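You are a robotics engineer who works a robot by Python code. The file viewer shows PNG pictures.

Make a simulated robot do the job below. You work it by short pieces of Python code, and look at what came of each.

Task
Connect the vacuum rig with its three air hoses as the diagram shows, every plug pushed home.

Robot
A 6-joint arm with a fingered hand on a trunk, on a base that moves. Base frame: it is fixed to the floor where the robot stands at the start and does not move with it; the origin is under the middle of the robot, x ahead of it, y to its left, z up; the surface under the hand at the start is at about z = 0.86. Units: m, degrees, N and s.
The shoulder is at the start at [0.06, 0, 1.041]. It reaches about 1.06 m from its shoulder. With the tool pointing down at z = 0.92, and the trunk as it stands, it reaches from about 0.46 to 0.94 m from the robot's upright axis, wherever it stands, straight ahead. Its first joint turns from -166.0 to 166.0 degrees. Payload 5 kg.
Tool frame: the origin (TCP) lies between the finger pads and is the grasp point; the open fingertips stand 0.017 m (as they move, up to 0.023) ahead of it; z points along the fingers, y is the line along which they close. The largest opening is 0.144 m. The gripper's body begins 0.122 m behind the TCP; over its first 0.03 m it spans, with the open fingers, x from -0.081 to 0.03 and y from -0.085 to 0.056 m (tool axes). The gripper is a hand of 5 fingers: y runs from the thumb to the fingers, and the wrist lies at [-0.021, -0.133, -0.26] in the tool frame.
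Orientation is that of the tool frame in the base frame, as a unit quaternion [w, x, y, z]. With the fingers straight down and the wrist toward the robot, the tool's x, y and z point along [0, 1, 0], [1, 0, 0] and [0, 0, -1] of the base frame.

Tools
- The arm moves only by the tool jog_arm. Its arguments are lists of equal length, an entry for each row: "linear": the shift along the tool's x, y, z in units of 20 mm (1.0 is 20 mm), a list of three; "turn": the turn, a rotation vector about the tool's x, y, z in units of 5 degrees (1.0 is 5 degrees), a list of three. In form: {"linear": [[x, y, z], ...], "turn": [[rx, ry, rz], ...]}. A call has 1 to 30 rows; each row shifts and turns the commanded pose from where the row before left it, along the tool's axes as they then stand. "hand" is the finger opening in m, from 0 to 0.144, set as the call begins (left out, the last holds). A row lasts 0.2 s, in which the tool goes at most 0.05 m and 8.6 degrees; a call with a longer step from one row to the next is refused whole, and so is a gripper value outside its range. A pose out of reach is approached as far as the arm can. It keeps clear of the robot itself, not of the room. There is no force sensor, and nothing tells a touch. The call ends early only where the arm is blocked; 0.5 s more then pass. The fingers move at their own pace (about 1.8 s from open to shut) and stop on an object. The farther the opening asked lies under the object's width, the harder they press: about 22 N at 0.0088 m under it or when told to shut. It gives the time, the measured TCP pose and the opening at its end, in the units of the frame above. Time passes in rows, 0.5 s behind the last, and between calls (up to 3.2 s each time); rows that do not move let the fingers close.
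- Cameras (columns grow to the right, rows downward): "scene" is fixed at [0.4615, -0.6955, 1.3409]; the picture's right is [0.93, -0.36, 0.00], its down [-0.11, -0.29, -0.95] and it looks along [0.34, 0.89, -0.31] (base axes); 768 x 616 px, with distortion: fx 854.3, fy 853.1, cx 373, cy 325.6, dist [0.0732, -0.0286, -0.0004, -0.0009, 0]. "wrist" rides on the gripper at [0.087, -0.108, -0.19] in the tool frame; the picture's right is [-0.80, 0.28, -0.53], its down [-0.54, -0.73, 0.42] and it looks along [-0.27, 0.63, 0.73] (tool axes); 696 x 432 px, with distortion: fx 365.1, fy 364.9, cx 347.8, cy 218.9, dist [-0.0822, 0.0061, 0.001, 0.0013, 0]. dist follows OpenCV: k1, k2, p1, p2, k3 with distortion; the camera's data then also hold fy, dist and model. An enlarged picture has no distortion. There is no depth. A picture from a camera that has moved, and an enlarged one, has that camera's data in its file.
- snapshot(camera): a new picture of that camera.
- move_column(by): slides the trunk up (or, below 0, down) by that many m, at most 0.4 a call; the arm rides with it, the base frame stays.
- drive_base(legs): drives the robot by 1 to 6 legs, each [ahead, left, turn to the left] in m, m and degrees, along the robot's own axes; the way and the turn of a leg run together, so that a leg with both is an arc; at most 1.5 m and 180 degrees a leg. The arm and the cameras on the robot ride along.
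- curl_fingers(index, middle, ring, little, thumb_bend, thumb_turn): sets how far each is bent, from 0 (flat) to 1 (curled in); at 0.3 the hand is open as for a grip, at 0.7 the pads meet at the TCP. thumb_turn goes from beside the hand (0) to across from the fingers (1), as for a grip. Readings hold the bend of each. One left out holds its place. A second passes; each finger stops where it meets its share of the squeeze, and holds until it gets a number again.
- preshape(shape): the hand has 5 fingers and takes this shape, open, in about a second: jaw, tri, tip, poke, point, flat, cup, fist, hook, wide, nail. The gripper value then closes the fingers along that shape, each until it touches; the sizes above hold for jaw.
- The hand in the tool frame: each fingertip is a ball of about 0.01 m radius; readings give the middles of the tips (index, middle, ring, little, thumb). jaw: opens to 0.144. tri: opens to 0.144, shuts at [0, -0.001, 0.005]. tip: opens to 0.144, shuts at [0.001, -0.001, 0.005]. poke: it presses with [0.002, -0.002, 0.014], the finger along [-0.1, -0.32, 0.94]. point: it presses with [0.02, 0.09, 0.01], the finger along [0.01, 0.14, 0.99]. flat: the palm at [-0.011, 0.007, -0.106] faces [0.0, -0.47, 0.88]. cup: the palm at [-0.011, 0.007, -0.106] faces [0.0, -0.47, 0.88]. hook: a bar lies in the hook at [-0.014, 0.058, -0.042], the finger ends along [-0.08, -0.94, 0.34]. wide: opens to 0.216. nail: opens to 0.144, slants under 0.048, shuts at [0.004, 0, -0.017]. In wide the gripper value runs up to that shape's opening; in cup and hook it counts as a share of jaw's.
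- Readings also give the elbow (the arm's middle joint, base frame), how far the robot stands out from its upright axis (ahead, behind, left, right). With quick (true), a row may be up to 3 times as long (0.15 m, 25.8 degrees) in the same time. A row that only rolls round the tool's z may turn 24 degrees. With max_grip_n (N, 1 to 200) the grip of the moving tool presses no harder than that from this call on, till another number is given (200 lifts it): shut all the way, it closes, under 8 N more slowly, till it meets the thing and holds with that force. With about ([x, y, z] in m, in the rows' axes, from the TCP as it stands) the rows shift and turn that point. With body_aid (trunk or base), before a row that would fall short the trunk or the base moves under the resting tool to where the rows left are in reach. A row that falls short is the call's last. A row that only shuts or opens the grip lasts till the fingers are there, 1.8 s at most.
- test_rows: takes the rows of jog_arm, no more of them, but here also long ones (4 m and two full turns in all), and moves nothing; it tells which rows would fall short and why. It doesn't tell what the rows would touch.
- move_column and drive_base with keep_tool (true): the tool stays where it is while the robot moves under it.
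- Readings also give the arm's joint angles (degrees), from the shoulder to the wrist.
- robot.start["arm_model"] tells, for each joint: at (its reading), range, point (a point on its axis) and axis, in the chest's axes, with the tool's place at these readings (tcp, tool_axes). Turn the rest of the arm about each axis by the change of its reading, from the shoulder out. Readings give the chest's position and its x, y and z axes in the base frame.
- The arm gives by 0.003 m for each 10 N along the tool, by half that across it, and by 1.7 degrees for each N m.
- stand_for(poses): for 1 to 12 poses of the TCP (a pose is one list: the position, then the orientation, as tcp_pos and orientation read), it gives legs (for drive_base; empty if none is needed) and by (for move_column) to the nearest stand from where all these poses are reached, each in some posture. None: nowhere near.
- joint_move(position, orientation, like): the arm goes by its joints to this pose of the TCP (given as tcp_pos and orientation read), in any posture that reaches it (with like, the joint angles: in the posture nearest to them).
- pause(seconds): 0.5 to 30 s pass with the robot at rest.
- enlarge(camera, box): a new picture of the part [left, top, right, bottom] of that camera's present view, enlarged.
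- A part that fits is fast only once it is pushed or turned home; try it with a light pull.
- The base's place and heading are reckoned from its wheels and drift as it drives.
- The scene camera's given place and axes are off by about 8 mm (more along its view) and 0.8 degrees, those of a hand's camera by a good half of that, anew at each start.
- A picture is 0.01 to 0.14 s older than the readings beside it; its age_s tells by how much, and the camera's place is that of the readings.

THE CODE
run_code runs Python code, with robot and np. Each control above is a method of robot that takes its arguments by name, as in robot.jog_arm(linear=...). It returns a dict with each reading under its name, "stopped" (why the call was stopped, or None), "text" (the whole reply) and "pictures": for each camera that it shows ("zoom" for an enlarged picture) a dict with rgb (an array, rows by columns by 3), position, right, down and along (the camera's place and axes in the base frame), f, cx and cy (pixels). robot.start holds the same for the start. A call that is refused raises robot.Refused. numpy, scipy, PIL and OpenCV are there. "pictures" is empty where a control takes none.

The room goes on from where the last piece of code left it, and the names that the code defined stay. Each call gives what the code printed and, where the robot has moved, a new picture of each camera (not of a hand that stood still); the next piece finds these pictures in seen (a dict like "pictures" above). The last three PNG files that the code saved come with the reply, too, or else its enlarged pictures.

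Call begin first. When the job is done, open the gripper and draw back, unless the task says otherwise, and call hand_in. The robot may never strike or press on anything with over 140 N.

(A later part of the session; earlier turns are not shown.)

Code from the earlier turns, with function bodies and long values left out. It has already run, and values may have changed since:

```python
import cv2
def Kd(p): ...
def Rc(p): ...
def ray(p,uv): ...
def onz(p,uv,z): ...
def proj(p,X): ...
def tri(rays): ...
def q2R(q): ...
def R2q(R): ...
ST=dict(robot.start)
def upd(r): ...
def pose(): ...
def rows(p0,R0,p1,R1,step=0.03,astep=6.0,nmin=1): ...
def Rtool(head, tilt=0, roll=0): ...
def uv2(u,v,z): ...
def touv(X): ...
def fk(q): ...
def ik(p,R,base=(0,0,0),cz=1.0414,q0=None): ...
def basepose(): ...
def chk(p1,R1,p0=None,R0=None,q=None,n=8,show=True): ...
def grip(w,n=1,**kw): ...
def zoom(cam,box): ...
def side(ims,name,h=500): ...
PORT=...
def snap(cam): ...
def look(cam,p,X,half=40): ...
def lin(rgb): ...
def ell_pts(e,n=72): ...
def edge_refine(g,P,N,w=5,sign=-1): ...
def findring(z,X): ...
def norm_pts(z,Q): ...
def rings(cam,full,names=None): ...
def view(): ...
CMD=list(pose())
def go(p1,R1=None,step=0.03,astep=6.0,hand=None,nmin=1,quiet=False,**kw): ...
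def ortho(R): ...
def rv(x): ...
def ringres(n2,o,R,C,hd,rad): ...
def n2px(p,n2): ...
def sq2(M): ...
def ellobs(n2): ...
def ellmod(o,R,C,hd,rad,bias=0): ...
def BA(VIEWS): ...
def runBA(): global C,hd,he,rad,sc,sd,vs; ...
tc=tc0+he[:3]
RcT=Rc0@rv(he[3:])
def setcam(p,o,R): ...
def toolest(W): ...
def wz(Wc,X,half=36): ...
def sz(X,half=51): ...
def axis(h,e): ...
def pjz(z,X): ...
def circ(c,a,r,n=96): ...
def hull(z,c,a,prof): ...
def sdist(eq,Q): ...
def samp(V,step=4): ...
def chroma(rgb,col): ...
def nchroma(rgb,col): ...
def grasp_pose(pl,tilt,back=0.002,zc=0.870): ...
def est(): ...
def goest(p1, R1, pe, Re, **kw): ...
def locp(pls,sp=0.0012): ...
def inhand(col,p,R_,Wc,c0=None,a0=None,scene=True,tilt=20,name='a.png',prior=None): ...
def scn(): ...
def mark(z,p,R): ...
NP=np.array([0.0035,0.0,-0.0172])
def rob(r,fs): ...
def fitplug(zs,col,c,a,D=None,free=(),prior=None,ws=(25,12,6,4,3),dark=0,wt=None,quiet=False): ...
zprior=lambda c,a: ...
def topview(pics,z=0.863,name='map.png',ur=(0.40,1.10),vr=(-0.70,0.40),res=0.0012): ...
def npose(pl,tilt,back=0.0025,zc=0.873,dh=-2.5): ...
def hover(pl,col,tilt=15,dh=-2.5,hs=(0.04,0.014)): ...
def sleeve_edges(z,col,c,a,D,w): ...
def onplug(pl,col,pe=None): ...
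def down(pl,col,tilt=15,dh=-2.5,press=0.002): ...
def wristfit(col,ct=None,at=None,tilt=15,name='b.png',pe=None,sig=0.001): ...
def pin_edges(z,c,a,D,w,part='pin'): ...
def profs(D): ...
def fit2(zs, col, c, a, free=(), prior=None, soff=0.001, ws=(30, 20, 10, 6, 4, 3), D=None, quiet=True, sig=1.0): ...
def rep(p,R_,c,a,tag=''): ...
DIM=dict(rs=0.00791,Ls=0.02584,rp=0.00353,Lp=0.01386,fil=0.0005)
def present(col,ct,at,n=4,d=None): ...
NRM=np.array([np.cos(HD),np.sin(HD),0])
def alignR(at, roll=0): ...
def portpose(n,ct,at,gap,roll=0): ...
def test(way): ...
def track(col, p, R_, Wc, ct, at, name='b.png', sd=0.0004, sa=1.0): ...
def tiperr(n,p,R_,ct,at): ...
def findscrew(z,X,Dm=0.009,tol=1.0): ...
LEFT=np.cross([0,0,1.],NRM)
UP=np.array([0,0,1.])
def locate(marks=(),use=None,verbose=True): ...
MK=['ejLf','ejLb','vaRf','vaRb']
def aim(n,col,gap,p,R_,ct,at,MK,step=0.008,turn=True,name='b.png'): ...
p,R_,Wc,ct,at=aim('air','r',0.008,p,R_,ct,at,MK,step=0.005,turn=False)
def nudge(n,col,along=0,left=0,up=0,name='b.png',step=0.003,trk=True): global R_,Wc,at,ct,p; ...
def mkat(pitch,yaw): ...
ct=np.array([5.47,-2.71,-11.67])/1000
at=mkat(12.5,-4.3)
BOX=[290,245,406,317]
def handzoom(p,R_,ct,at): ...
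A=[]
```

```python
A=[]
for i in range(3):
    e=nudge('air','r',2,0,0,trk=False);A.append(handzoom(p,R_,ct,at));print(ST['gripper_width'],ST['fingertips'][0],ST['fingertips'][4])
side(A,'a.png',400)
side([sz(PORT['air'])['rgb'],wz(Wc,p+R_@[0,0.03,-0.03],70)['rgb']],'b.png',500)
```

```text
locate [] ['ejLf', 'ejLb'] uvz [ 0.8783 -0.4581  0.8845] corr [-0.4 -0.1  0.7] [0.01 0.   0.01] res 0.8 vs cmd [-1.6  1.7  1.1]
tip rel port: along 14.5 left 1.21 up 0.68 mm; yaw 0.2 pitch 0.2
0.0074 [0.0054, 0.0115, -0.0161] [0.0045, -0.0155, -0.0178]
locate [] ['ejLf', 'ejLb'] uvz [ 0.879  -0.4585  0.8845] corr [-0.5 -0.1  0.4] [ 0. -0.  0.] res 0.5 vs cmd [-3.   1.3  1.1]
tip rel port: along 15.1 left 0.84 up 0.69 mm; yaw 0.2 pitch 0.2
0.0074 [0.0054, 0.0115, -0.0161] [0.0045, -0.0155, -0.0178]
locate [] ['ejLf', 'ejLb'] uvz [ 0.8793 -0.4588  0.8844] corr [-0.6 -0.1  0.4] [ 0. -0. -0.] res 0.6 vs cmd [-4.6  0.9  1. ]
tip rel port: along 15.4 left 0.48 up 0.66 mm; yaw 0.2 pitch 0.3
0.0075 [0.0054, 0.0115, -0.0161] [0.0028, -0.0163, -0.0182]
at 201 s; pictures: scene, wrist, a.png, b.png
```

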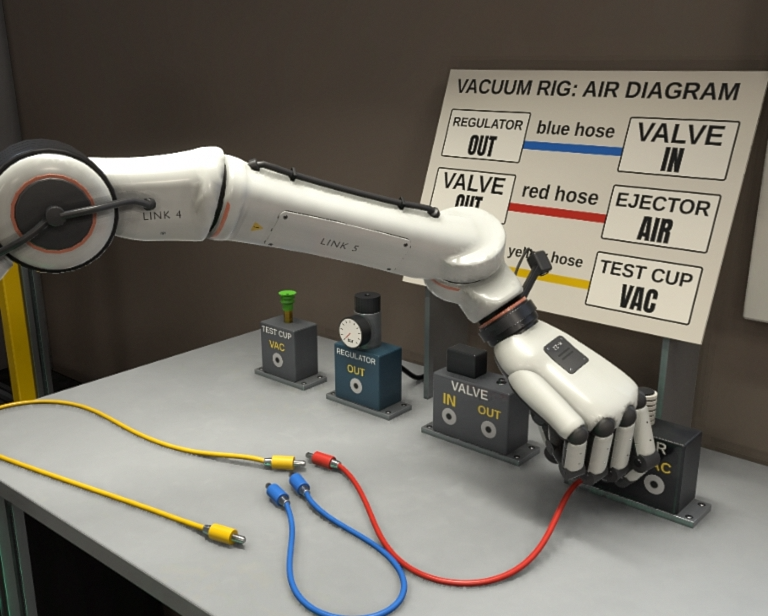

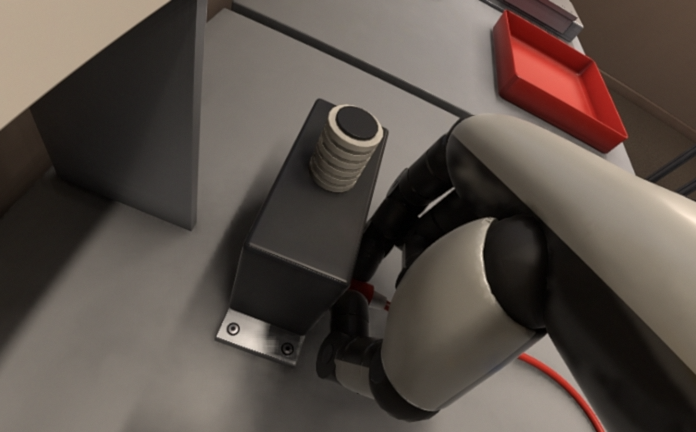

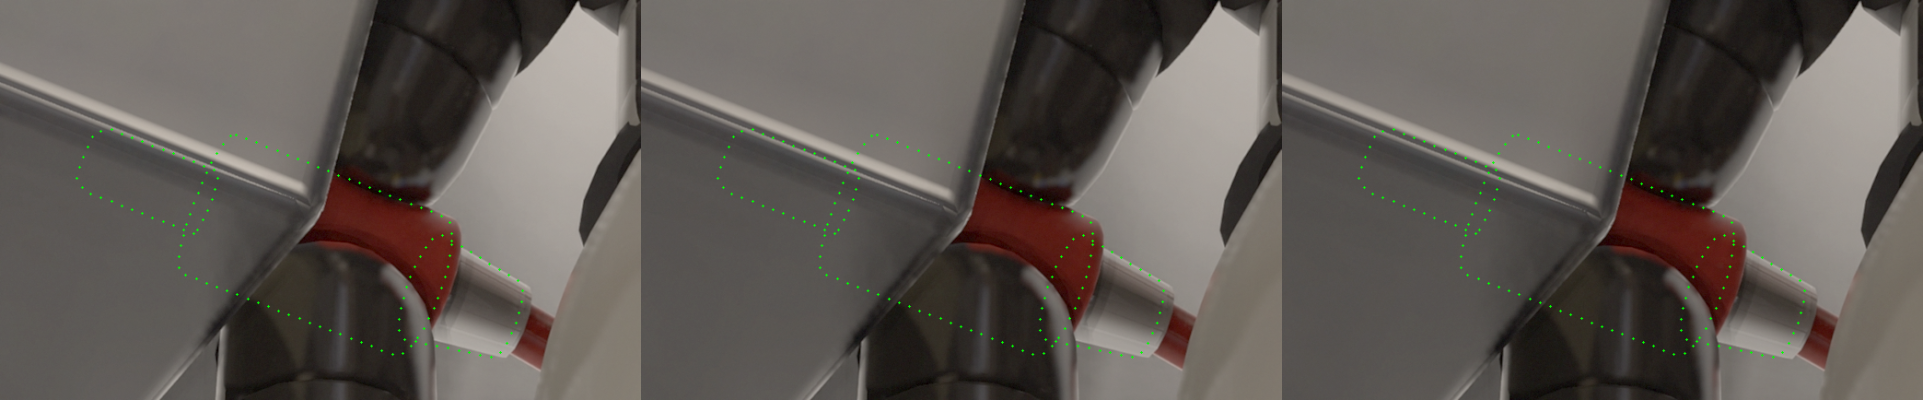

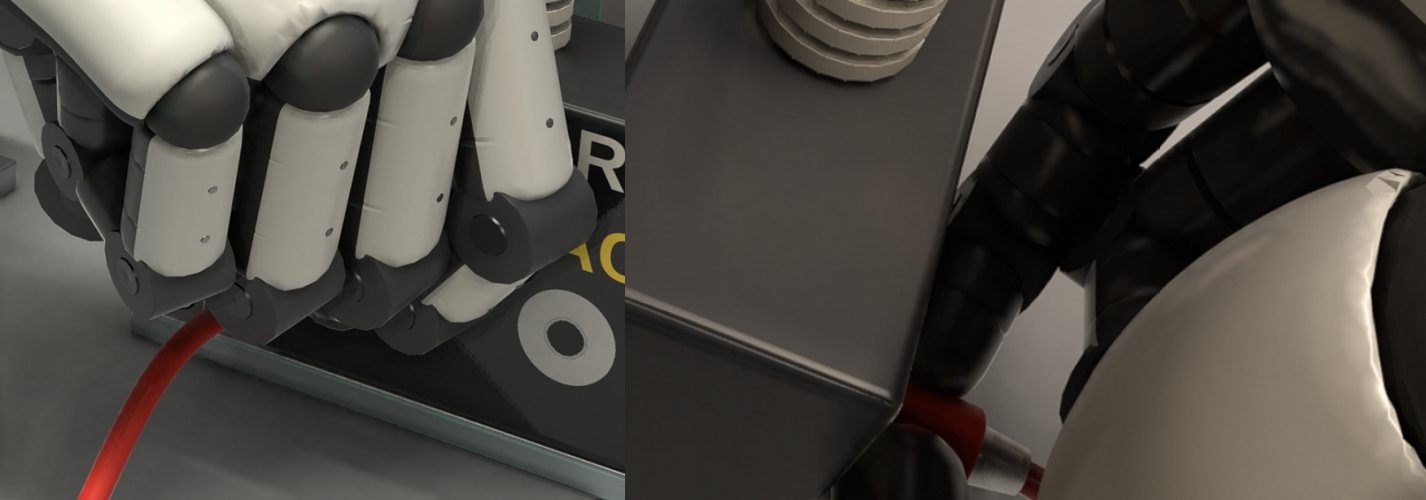

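```python
A=[]
e=nudge('air','r',-5,0,0,trk=False);A.append(handzoom(p,R_,ct,at))
e=nudge('air','r',-1.8,0,0,trk=False);A.append(handzoom(p,R_,ct,at))
e=nudge('air','r',1.3,0,0,trk=False)
grip(0.028,n=3)
go(CMD[0]+uv2(-0.008,0,0.004),step=0.004)
go(CMD[0]+uv2(-0.03,0,0.06),step=0.012)
go(CMD[0]+uv2(-0.06,0.12,0.04),step=0.02)
side(A,'a.png',400)
def seated(n,col,name='b.png'):
    c0=PORT[n]-NRM*DIM['Ls']/2;z=sz(c0)
    pri=lambda c,a:np.r_[(c-c0)@LEFT/0.0003,(c-c0)[2]/0.0003,(a-NRM)/0.02]
    c,a,E,ims=fitplug([z],col,c0,NRM,prior=pri,dark=5,ws=(12,8,5,3),quiet=True)
    print(n,'gap to face %.2f mm'%(-(c-c0)@NRM*1000),'left %.2f up %.2f'%((c-c0)@LEFT*1000,(c-c0)[2]*1000))
    if name: side([z['rgb'],ims[0]],name,550)
    return z['rgb']
seated('air','r')
```

```text
locate [] ['ejLf', 'ejLb'] uvz [ 0.8783 -0.4586  0.8848] corr [-0.5  0.4  0.1] [-0.    0.01  0.03] res 0.8 vs cmd [-0.6  1.2  1.4]
tip rel port: along 14.5 left 0.81 up 0.94 mm; yaw 0.4 pitch 0.1
locate [] ['ejLf', 'ejLb'] uvz [ 0.8775 -0.4581  0.8852] corr [-0.9 -0.7  0.4] [0. 0. 0.] res 1.3 vs cmd [0.4 1.7 1.8]
tip rel port: along 13.6 left 1.30 up 1.37 mm; yaw 0.4 pitch 0.1
locate [] ['ejLf', 'ejLb'] uvz [ 0.8776 -0.4581  0.8853] corr [-1.  -0.7  0.3] [-0.  0. -0.] res 1.4 vs cmd [-0.8  1.7  1.8]
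tip rel port: along 13.8 left 1.32 up 1.42 mm; yaw 0.4 pitch 0.1
grip 0.0288 [0.71, 0.93, 0.95, 0.96, 0.48, 1.0] [[0.0033, 0.0256, -0.016], [-0.0131, -0.0054, -0.0667], [-0.036, -0.0098, -0.0792], [-0.0521, -0.0119, -0.0868], [0.0035, -0.0256, -0.0185]]
go: uvz [ 0.8709 -0.4584  0.8876] err mm [0.5 1.3 0.2] deg [ 0.09  0.05 -0.11] w 0.0288 cz 1.039
go: uvz [ 0.8411 -0.4577  0.9488] err mm [0.6 2.  1.4] deg [ 0.09  0.05 -0.11] w 0.0288 cz 1.039
go: uvz [ 0.7817 -0.3383  0.9903] err mm [1.2 1.5 2.9] deg [-0.16  0.   -0.14] w 0.0288 cz 1.0388
air gap to face 0.45 mm left 0.52 up 0.54
at 210 s; pictures: scene, wrist, a.png, b.png
```

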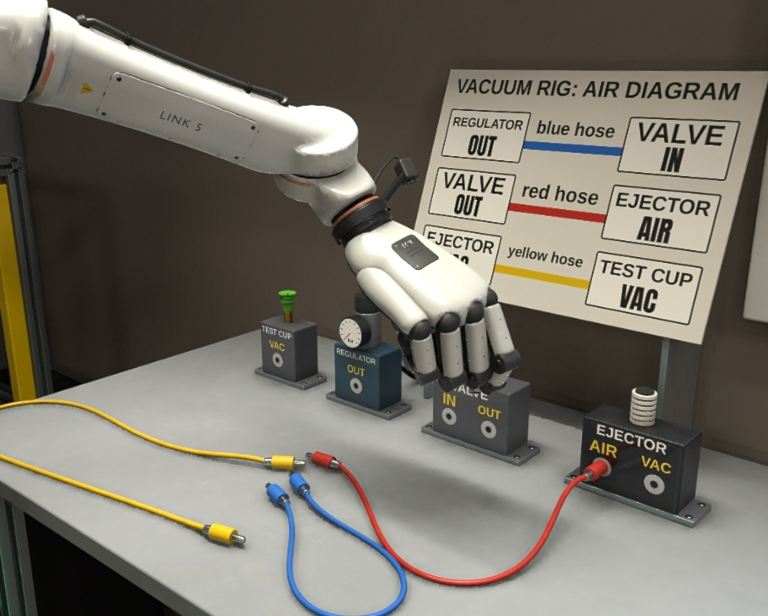

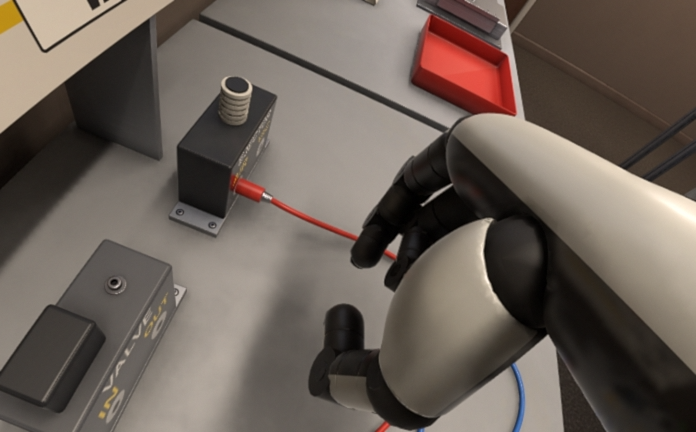

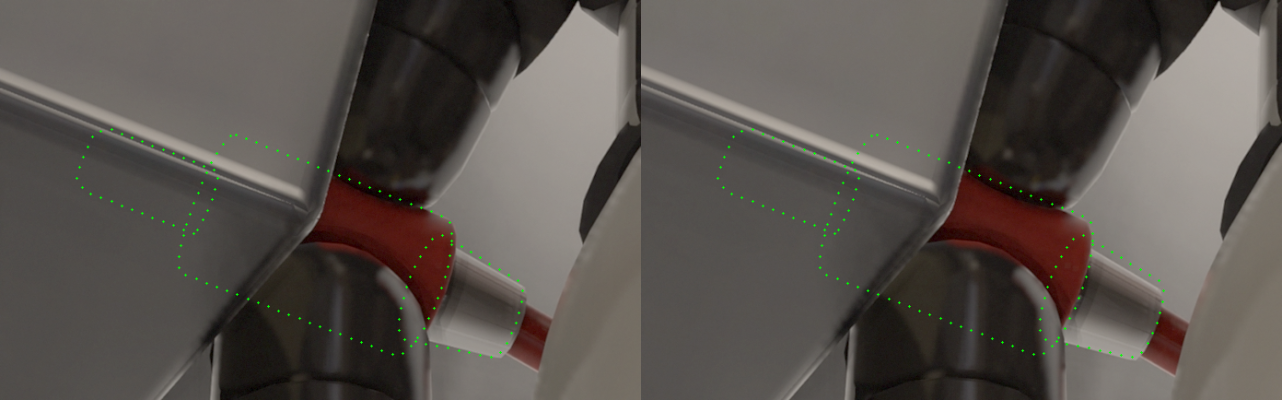

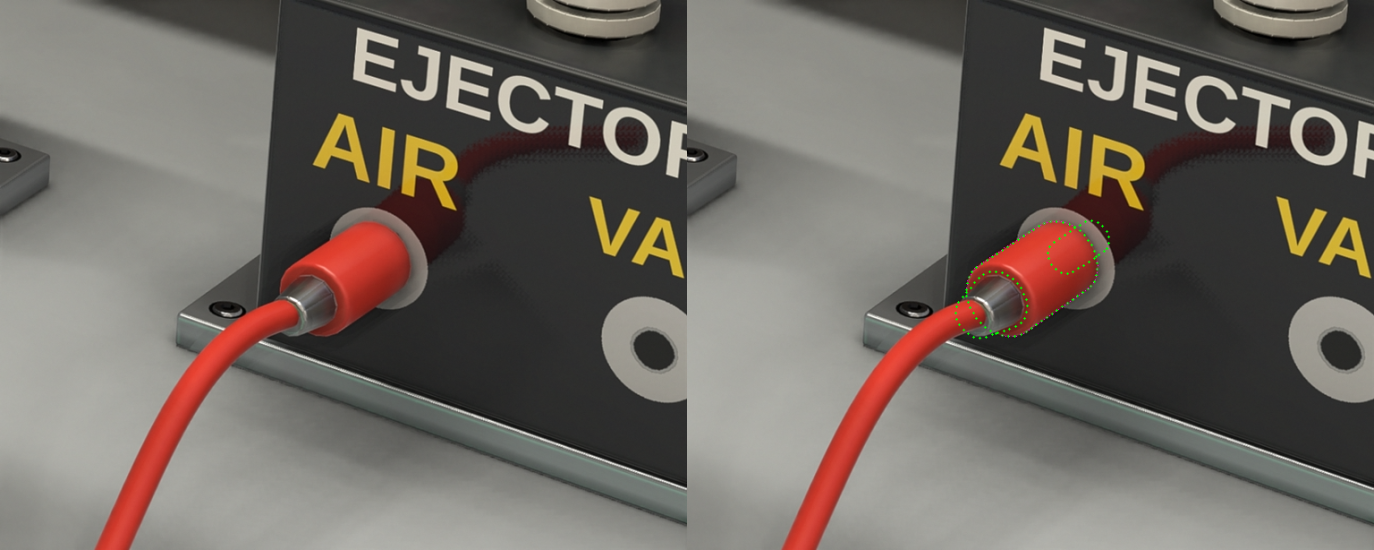

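```python
CMD[:]=list(pose())
def path(way,step=0.03,astep=6,hold=False):
    p0,R0=CMD;q=np.array(ST['joint angles']);ok=True
    for a,b in way:
        q,e=chk(a,b,p0,R0,q,4,False);p0,R0=a,b;ok&=e<0.01 and q[3]>25 and q[5]>15;print('  ik',q.round(0),round(e,3))
    if not ok: print('NOT MOVED');return False
    for a,b in way:
        r=go(a,b,step=step,astep=astep)
        if r.get('stopped') or (hold and ST['gripper_width']<0.004): return False
    return True
path([(uv2(0.74,-0.28,0.97),Rtool(70,0)),(uv2(0.73,-0.26,0.93),Rtool(112,-8))])
p,R_,Wc=locate()
topview([Wc,scn()],ur=(0.5,0.95),vr=(-0.5,0.0),res=0.0007)
```

```text
ik [ 20.  13.   0. 103. -41.  40.  39.] 0.0
  ik [ 25.  13.   0. 110.   9.  24. -41.] 0.0
go: uvz [ 0.7393 -0.2791  0.9722] err mm [-0.7  0.9  2.2] deg [0.2  0.26 0.21] w 0.0288 cz 1.0388
go: uvz [ 0.7299 -0.2592  0.9307] err mm [-0.1  0.8  0.7] deg [0.29 0.18 0.38] w 0.0288 cz 1.0388
locate ['reg', 'vin'] [] uvz [ 0.7296 -0.2594  0.9293] corr [ 0.1  0.7 -0.9] [-0.07 -0.04  0.04] res 1.2 vs cmd [-0.4  0.6 -0.7]
at 214 s; pictures: scene, wrist, map.png
```

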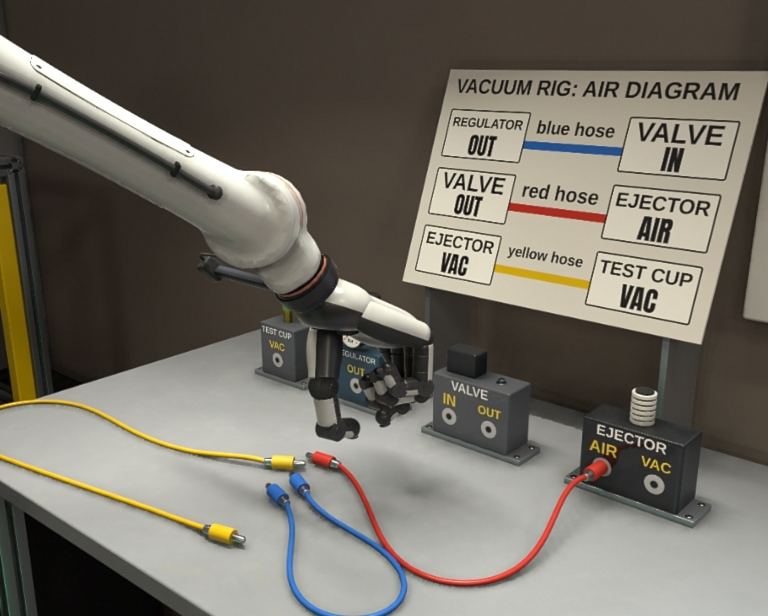

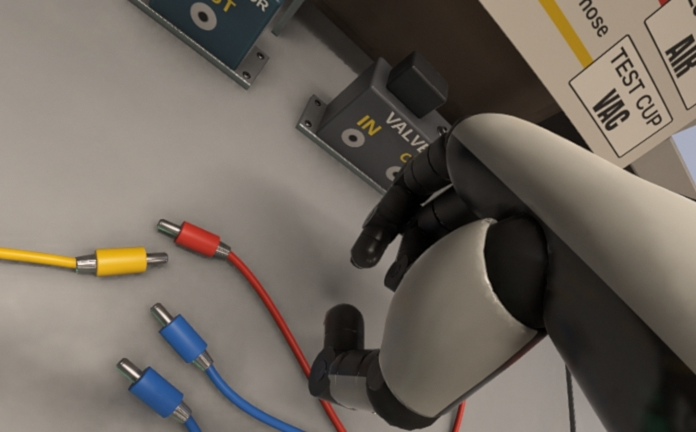

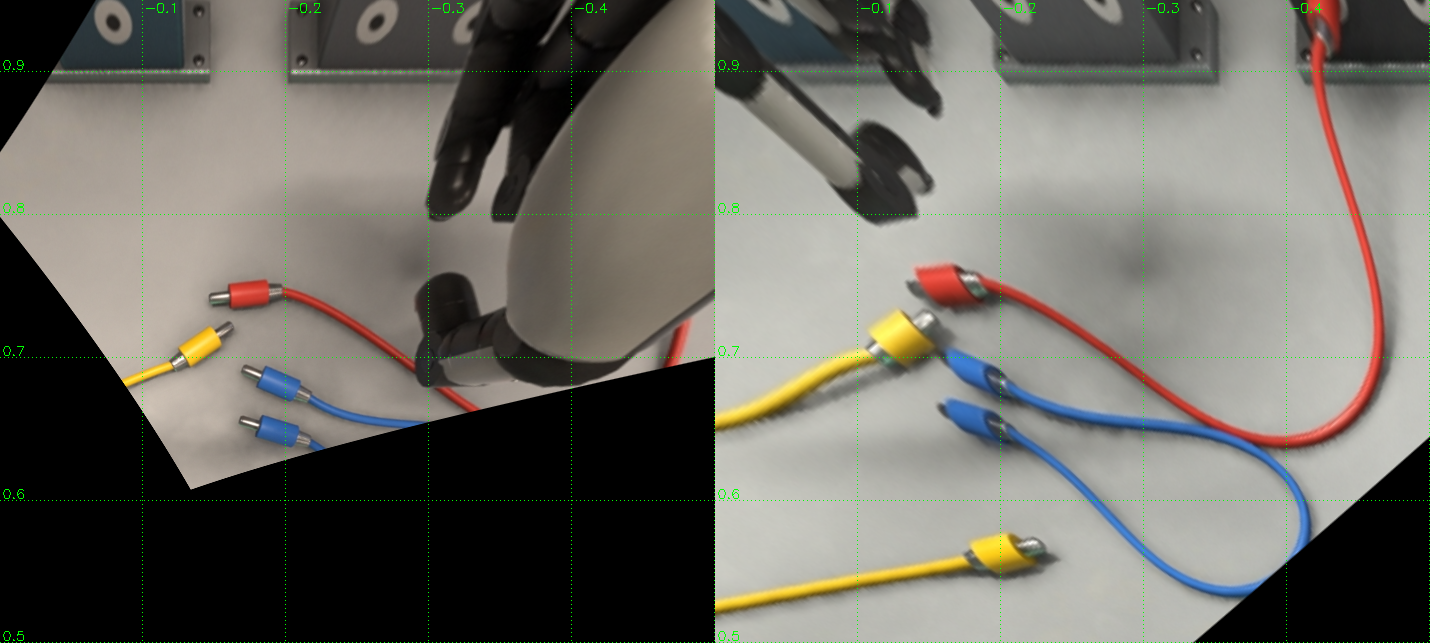

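```python
def hosepts(Wc,uvs,z=0.864): return [touv(onz(Wc,uv,z)) for uv in uvs]
print(hosepts(Wc,[(255,283),(272,308),(290,338)]))
P0=onz(Wc,(276,315),0.864);print(touv(P0))
R=Rtool(98,0);g=P0-R@NP;g[2]=0.8555
for a,b in [(g,R),(uv2(0.755,-0.33,0.856),Rtool(62,0))]: print(chk(a,b,n=3,show=False))
goest(g+[0,0,0.018],R,p,R_,step=0.015)
p,R_,Wc=est();goest(g,R,p,R_,step=0.005)
p,R_,Wc=est();A=[wz(Wc,p,50)['rgb']]
grip(0.0,n=3,max_grip_n=5)
p,R_,Wc=est();A.append(wz(Wc,p,50)['rgb']);side(A,'a.png',430)
go(uv2(0.745,-0.29,CMD[0][2]+0.001),Rtool(85,0),step=0.008,astep=3)
go(uv2(0.745,-0.335,CMD[0][2]),Rtool(60,0),step=0.008,astep=3)
p,R_,Wc=est()
topview([Wc,scn()],ur=(0.5,0.95),vr=(-0.5,0.0),res=0.0007)
```

```text
[array([ 0.7357, -0.224 ,  0.864 ]), array([ 0.7248, -0.2434,  0.864 ]), array([ 0.7105, -0.2652,  0.864 ])]
[ 0.7214 -0.2483  0.864 ]
(array([ 25.121 ,  17.3315,   0.    , 115.3532,  14.2982,  12.634 ,
       -24.7311]), np.float64(7.415892213446951e-11))
(array([ 22.2009,  26.7209,   0.    , 101.2009, -54.0993,  31.8898,
        62.194 ]), np.float64(2.2949353481461132e-11))
go: uvz [ 0.7226 -0.2518  0.8726] err mm [ 2.3 -0.2 -0.9] deg [ 0.11  0.04 -0.13] w 0.0288 cz 1.0388
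go: uvz [ 0.7193 -0.2535  0.8583] err mm [-1.  -1.9  2.8] deg [ 0.11  0.04 -0.13] w 0.0288 cz 1.0388
grip 0.0002 [0.75, 0.95, 0.97, 0.98, 0.57, 1.0] [[0.0052, 0.0061, -0.0137], [-0.0118, -0.0047, -0.0719], [-0.0349, -0.0098, -0.0828], [-0.0516, -0.0111, -0.0921], [0.0031, -0.012, -0.0171]]
go: uvz [ 0.7441 -0.2917  0.8581] err mm [-0.9 -1.7  1.6] deg [ 0.28 -0.16  0.06] w 0.0002 cz 1.0388
go: uvz [ 0.7439 -0.3355  0.8576] err mm [-1.1 -0.5  1.1] deg [ 0.45  0.13 -0.41] w 0.0002 cz 1.0388
at 223 s; pictures: scene, wrist, a.png, map.png
```

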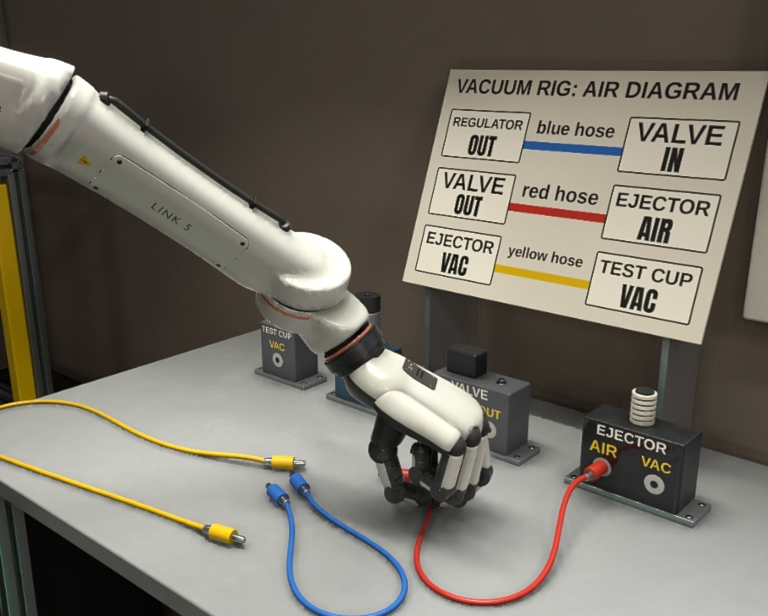

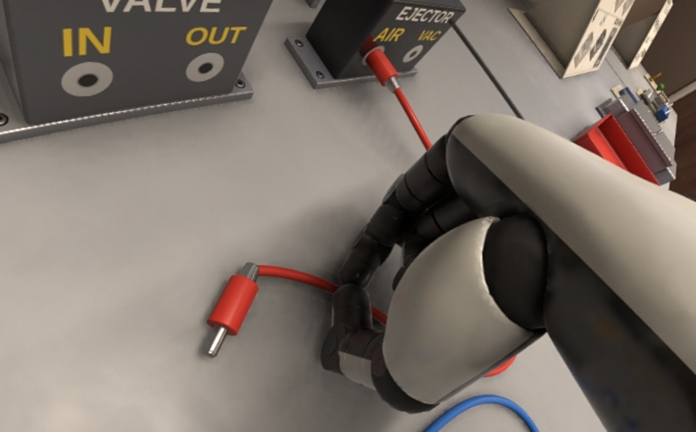

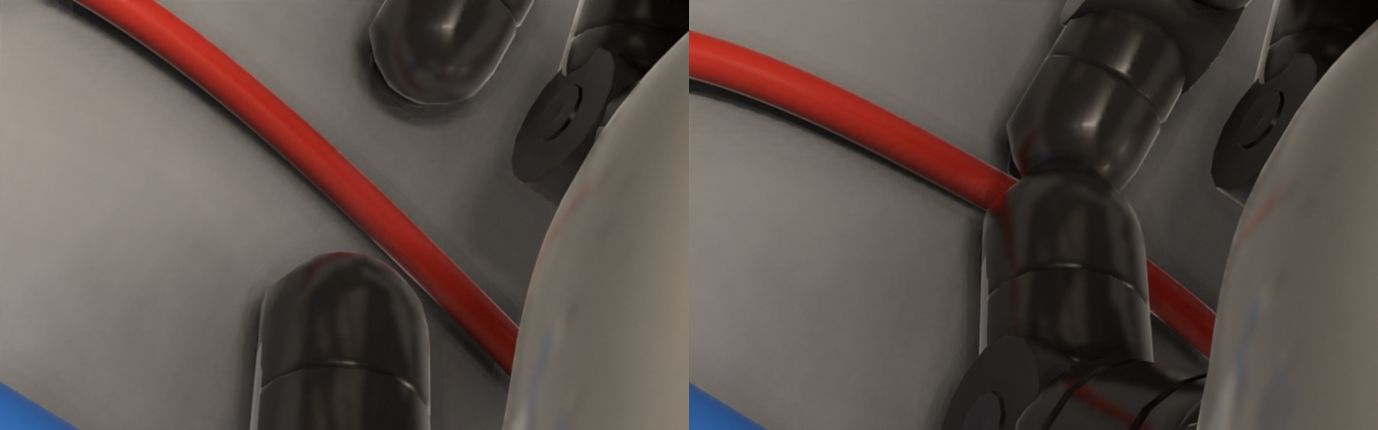

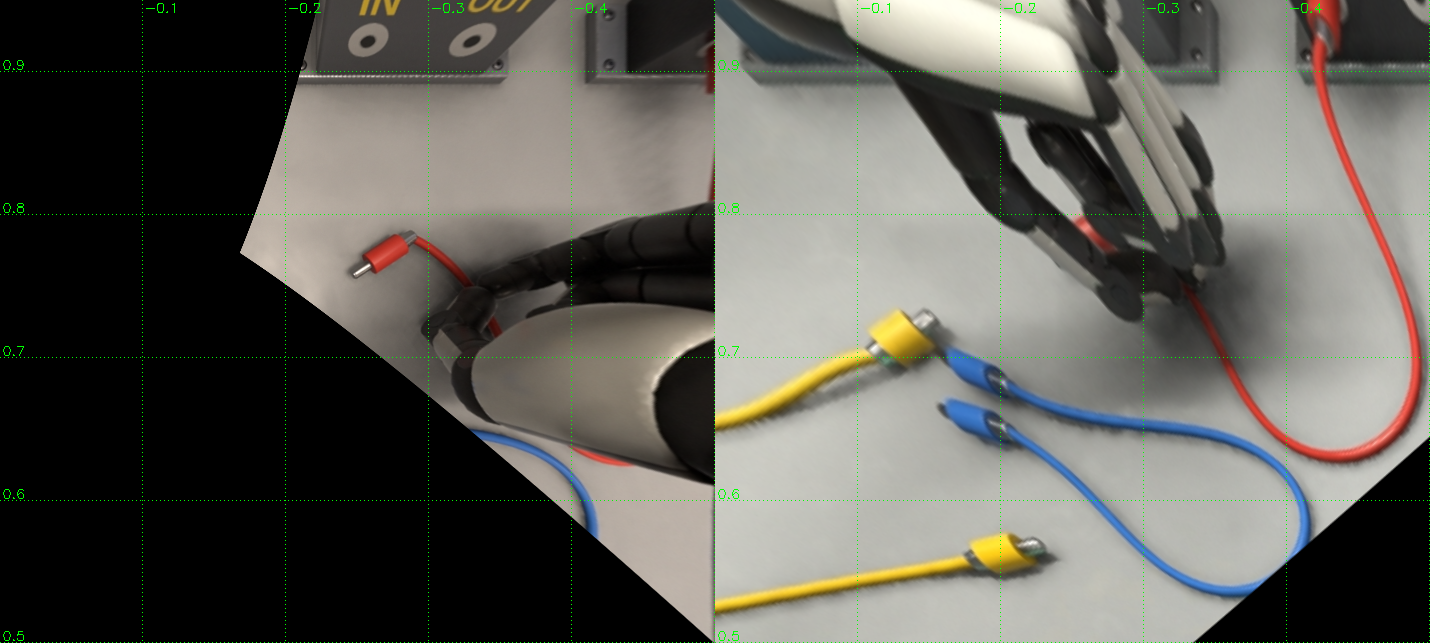

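```python
for h in (60,75,90,105,120,135,150):
    R=Rtool(h,15);g=uv2(0.772,-0.273,0.873)-R@NP
    print(h,chk(g,R,n=6,show=False))
```

```text
60 (array([ 21.0537,  22.4992,   0.    , 110.2298, -55.4377,  16.591 ,
        83.9735]), np.float64(1.6944167238061651e-15))
75 (array([ 25.7793,  23.0903,   0.    , 109.3183,   6.772 ,   9.4645,
        10.9533]), np.float64(1.4863856744154715e-12))
90 (array([ 29.9628,  25.4453,   0.    , 105.6805,  45.2453,  20.1381,
       -46.7987]), np.float64(6.906571436087062e-11))
105 (array([ 33.1285,  29.3043,   0.    ,  99.5761,  45.2432,  34.653 ,
       -67.4273]), np.float64(2.8343878791312263e-14))
120 (array([ 35.0881,  34.3533,   0.    ,  91.3565,  38.5099,  49.568 ,
       -81.0802]), np.float64(9.983208549038456e-14))
135 (array([ 35.8743,  40.343 ,   0.    ,  81.3145,  29.9291,  64.6783,
       -92.8777]), np.float64(7.166544023364011e-13))
150 (array([  35.6386,   47.1626,    0.    ,   69.5643,   20.4397,   80.2265,
       -104.4603]), np.float64(9.892122186868425e-12))
at 223 s; pictures: none, as the robot has not moved
```

```python
go(uv2(0.725,-0.36,CMD[0][2]),Rtool(60,0),step=0.008,astep=3)
grip(0.027,n=3)
go(CMD[0]+[0,0,0.07],step=0.02)
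p,R_,Wc=locate()
topview([Wc,scn()],ur=(0.5,0.95),vr=(-0.55,-0.05),res=0.0007)
```

```text
go: uvz [ 0.724  -0.3611  0.8573] err mm [-1.  -1.1  0.8] deg [ 0.34  0.01 -0.25] w 0.0002 cz 1.0389
grip 0.0266 [0.72, 0.93, 0.95, 0.96, 0.48, 1.0] [[0.0026, 0.0245, -0.016], [-0.013, -0.0056, -0.0672], [-0.0366, -0.01, -0.0782], [-0.0511, -0.0122, -0.0877], [0.0029, -0.0251, -0.0166]]
go: uvz [ 0.7244 -0.3595  0.928 ] err mm [-0.6  0.5  1.5] deg [ 0.12 -0.11 -0.41] w 0.0267 cz 1.0388
locate ['vout', 'vac'] [] uvz [ 0.7247 -0.3598  0.9276] corr [ 0.2  0.2 -0.6] [-0.05  0.02  0.04] res 1.2 vs cmd [-0.3  0.2  1.1]
at 227 s; pictures: scene, wrist, map.png
```

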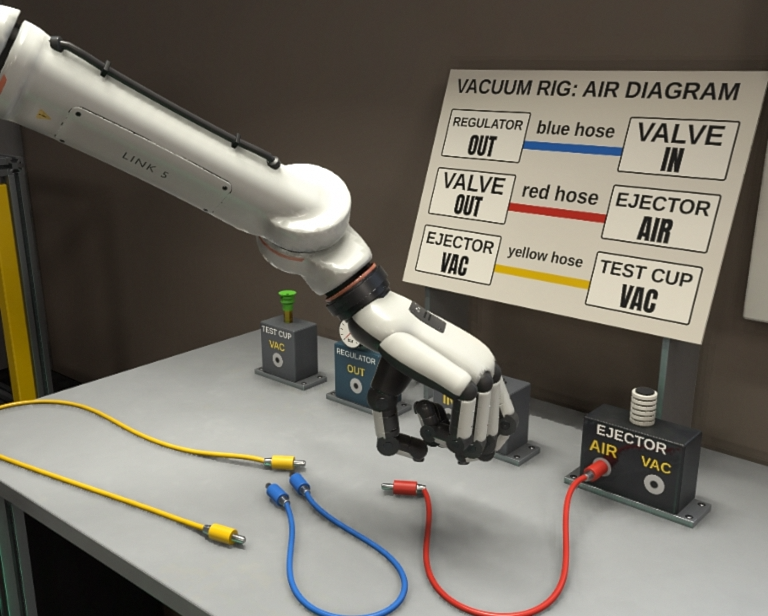

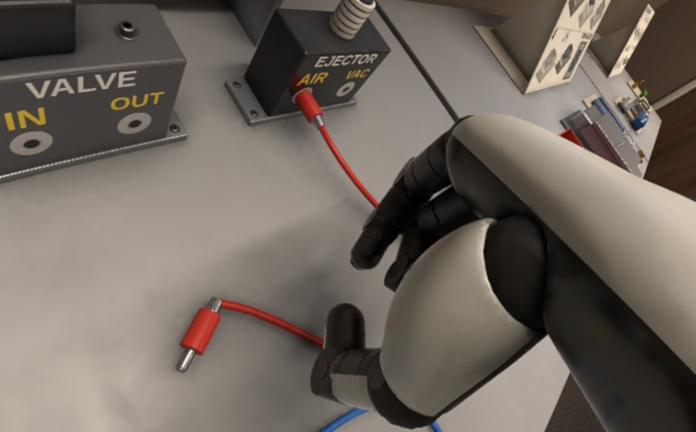

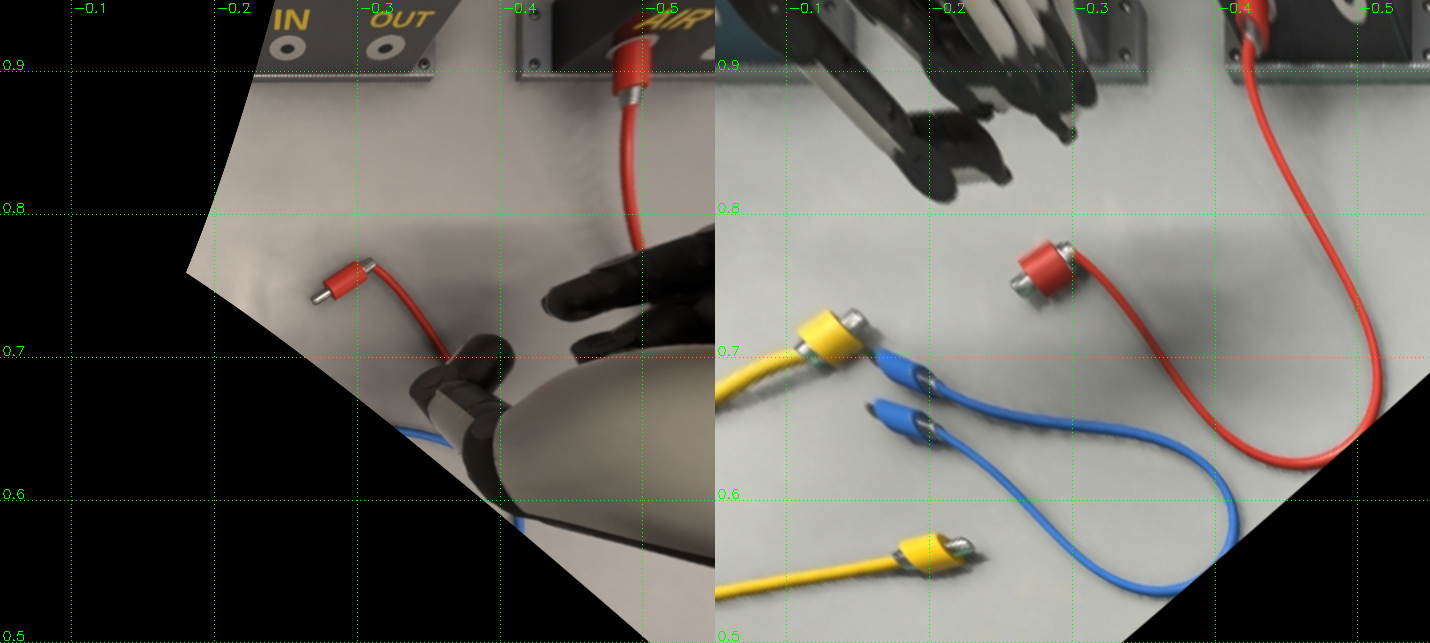

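```python
X=onz(Wc,(201,331),0.868)
c,a,E,ims=fitplug([wz(Wc,X),sz(X)],'r',X,axis(np.radians(150),0),prior=zprior);r1=(c,a)
g,R=npose(r1,15,dh=-4)
if path([(uv2(0.74,-0.32,0.95),Rtool(100,-8)),(g+[0,0,0.08],R)]):
    r1=hover(r1,'r',dh=-4)
```

```text
plug uvz [ 0.7534 -0.2897  0.8682] head 151.4 elev -0.1 {} n [152, 83] medres 0.22
  ik [ 28.  16.   0. 102.  -8.  28. -19.] 0.0
  ik [  38.   41.    0.   69.   16.   87. -102.] 0.0
go: uvz [ 0.7392 -0.3211  0.9524] err mm [-0.8 -1.1  2.4] deg [-0.22  0.04 -0.24] w 0.0267 cz 1.0388
go: uvz [ 0.753  -0.2921  0.9368] err mm [-0.8 -0.9  1.3] deg [ 0.09 -0.12 -0.11] w 0.0267 cz 1.0388
plug uvz [ 0.753  -0.2903  0.8686] head 151.6 elev 0.1 {} n [92] medres 0.21
  off [ 0.2  1.3 39.1]
plug uvz [ 0.7535 -0.2915  0.8687] head 151.8 elev 0.0 {} n [124] medres 0.26
  off [-2.   0.1 13.3]
at 233 s; pictures: scene, wrist, a.png
```

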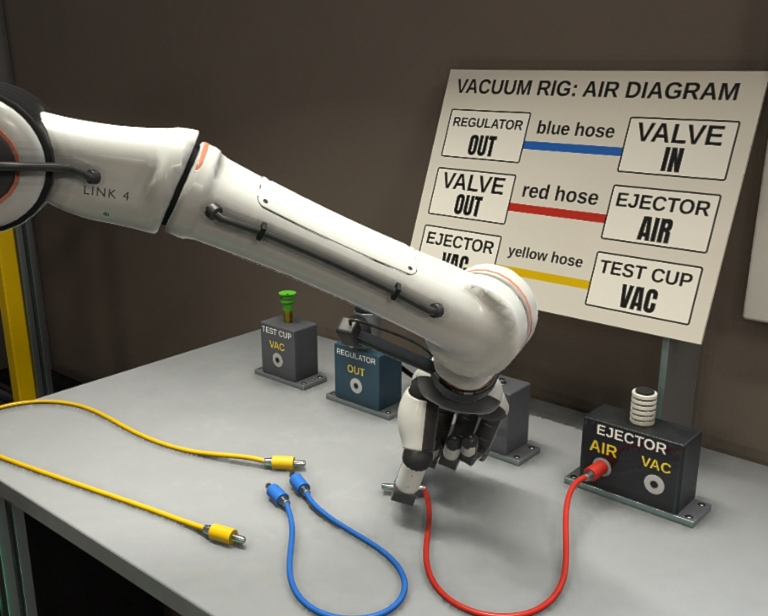

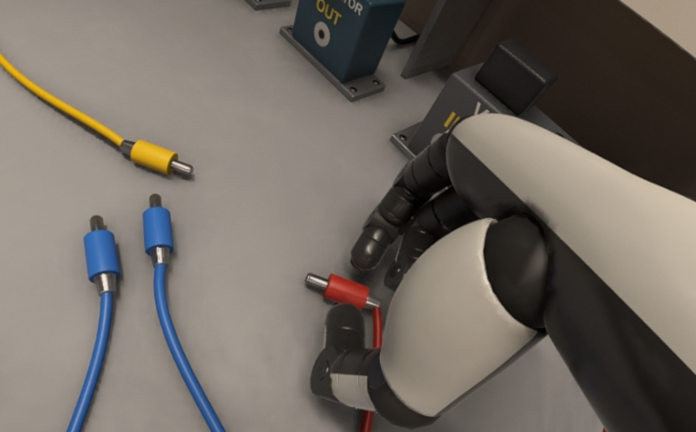

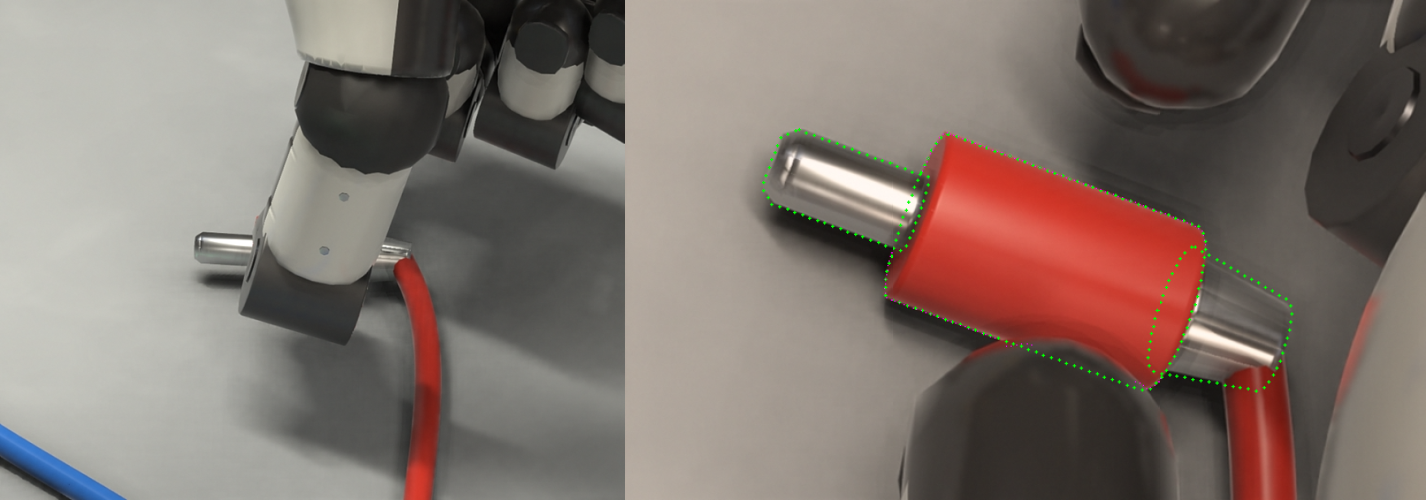

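```python
def pick(pl,col,dh=-4,tilt=15):
    pl=down(pl,col,tilt=tilt,dh=dh)
    grip(0.0,n=3,max_grip_n=5)
    go(CMD[0]+[0,0,0.018],step=0.006)
    grip(0.0,n=4,max_grip_n=16)
    upd(robot.pause(seconds=0.5))
    p,R_,Wc=est();ct=np.array([0.0055,-0.002,-0.012]);at=mkat(tilt-1,-4)
    c0=p+R_@ct;a0=R_@at;r=c0-Wc['position'];r/=np.linalg.norm(r)
    c,a,E,ims=fit2([wz(Wc,c0+a0*0.006)],col,c0,a0,prior=lambda c,a:np.array([(c-c0)@r/0.001,(a-a0)@r/0.03]),sig=3.0,quiet=False)
    side(ims,'b.png',434)
    return rep(p,R_,c,a,'picked')
ct,at=pick(r1,'r')
```

```text
plug uvz [ 0.7535 -0.2915  0.8687] head 151.8 elev 0.1 {} n [124] medres 0.28
plug uvz [ 0.7533 -0.2916  0.8691] head 151.5 elev -0.1 {} n [147] medres 0.25
  off [ 1.4 -0.   3.7]
plug uvz [ 0.7524 -0.2916  0.8692] head 151.4 elev -0.2 {} n [157] medres 0.22
  off [ 0.2 -1.  -0.8] plug in tool [  6.4  -0.2 -13.3] [0.0026, 0.0245, -0.016] [0.0038, -0.0257, -0.0184]
grip 0.0129 [0.74, 0.93, 0.95, 0.96, 0.5, 1.0] [[0.0033, 0.0152, -0.0163], [-0.013, -0.0056, -0.0672], [-0.0363, -0.0103, -0.0791], [-0.0508, -0.0121, -0.0881], [0.0029, -0.0185, -0.0186]]
go: uvz [ 0.7542 -0.292   0.8698] err mm [ 0.5  1.1 -1.7] deg [-0.33  0.11 -0.12] w 0.0109 cz 1.0388
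grip 0.0099 [0.74, 1.0, 1.0, 1.0, 0.52, 1.0] [[0.0053, 0.0147, -0.016], [-0.0119, -0.0039, -0.0827], [-0.0357, -0.0061, -0.0925], [-0.0528, -0.008, -0.0992], [0.0029, -0.018, -0.0174]]
  fit {} n [(107, 79)] med 0.35 soff [0. 0. 0.]
picked in tool [  5.93  -1.64 -12.79] pitch 14.7 yaw -5.3 tip [31.8  -4.11 -6.02]
at 239 s; pictures: scene, wrist, a.png, b.png
```

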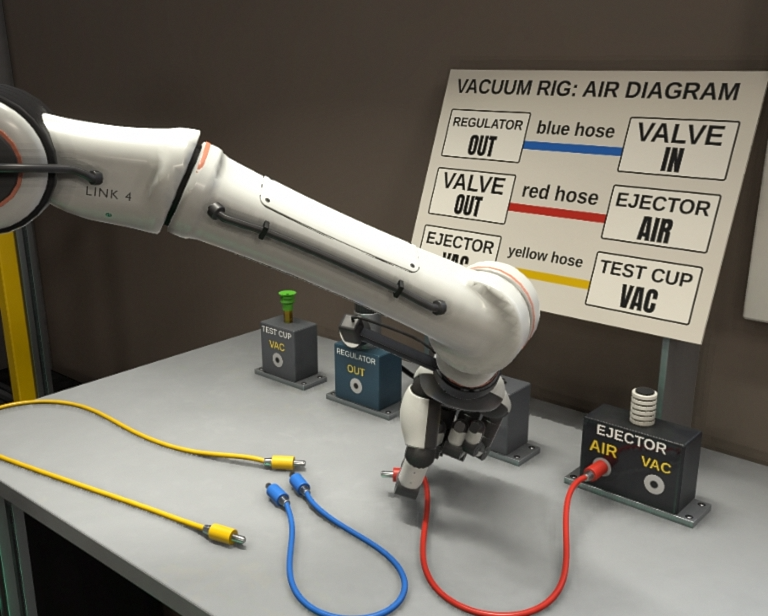

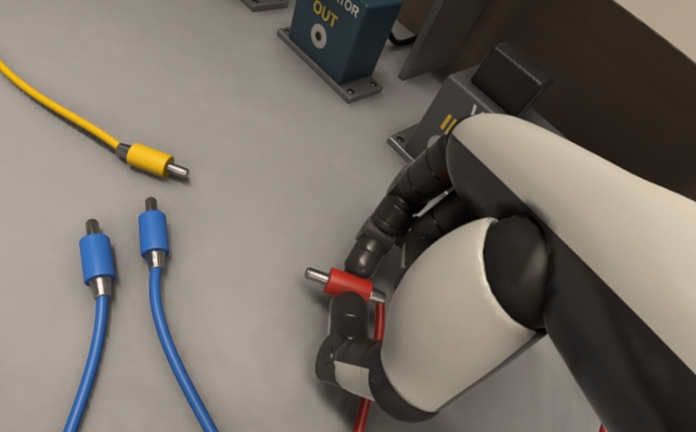

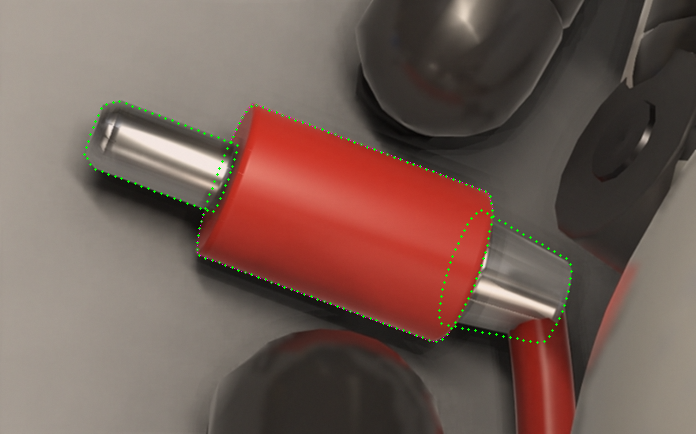

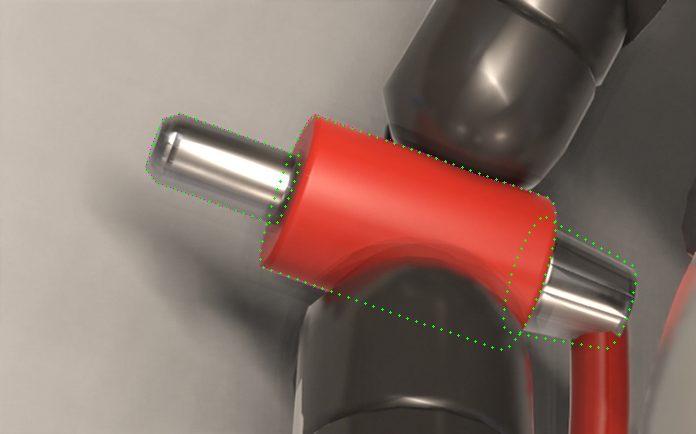

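```python
if path([(uv2(0.76,-0.30,0.905),Rtool(135,8)),(uv2(0.77,-0.31,0.92),Rtool(95,-8)),(uv2(0.78,-0.31,0.91),Rtool(45,5)),(uv2(0.775,-0.30,0.90),Rtool(-28,15))],step=0.015,astep=5,hold=True):
    ct,at=present('r',ct,at,3,d=uv2(0.002,0.003,0.002))
```

```text
ik [ 37.  34.   0.  84.  26.  63. -92.] 0.0
  ik [ 24.  21.   0.  99. -22.  26.   1.] 0.0
  ik [ 17.  26.   0.  95. -56.  49.  73.] 0.0
  ik [ 10.  47.   0.  63. -70. 109. 111.] 0.0
go: uvz [ 0.762  -0.2989  0.9038] err mm [ 2.   1.1 -1.2] deg [-0.18 -0.03 -0.16] w 0.0091 cz 1.0388
go: uvz [ 0.7727 -0.3075  0.9189] err mm [ 2.7  2.5 -1.1] deg [-0.12 -0.18  0.05] w 0.009 cz 1.0388
go: uvz [ 0.7809 -0.308   0.9101] err mm [0.9 2.  0.1] deg [ 0.02 -0.09  0.22] w 0.009 cz 1.0388
go: uvz [ 0.7769 -0.2988  0.8988] err mm [ 1.9  1.2 -1.2] deg [ 0.03  0.08 -0.13] w 0.0088 cz 1.0388
 in tool [  5.    -1.22 -11.28] pitch 15.1 yaw -2.7 tip [30.89 -2.49 -4.29]
 in tool [  5.83  -1.3  -11.09] pitch 15.3 yaw -2.4 tip [31.7  -2.4  -4.01]
 in tool [  5.01  -1.34 -11.39] pitch 15.3 yaw -2.3 tip [30.89 -2.43 -4.31]
MEAN in tool [  5.28  -1.28 -11.25] pitch 15.2 yaw -2.5 tip [31.16 -2.44 -4.21]
[0.0045, 0.014, -0.0146] [0.0041, -0.0177, -0.0182]
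wrist only in tool [  5.74  -1.13 -10.72] pitch 15.7 yaw -2.1 tip [31.56 -2.11 -3.44]
at 251 s; pictures: scene, wrist, a.png
```

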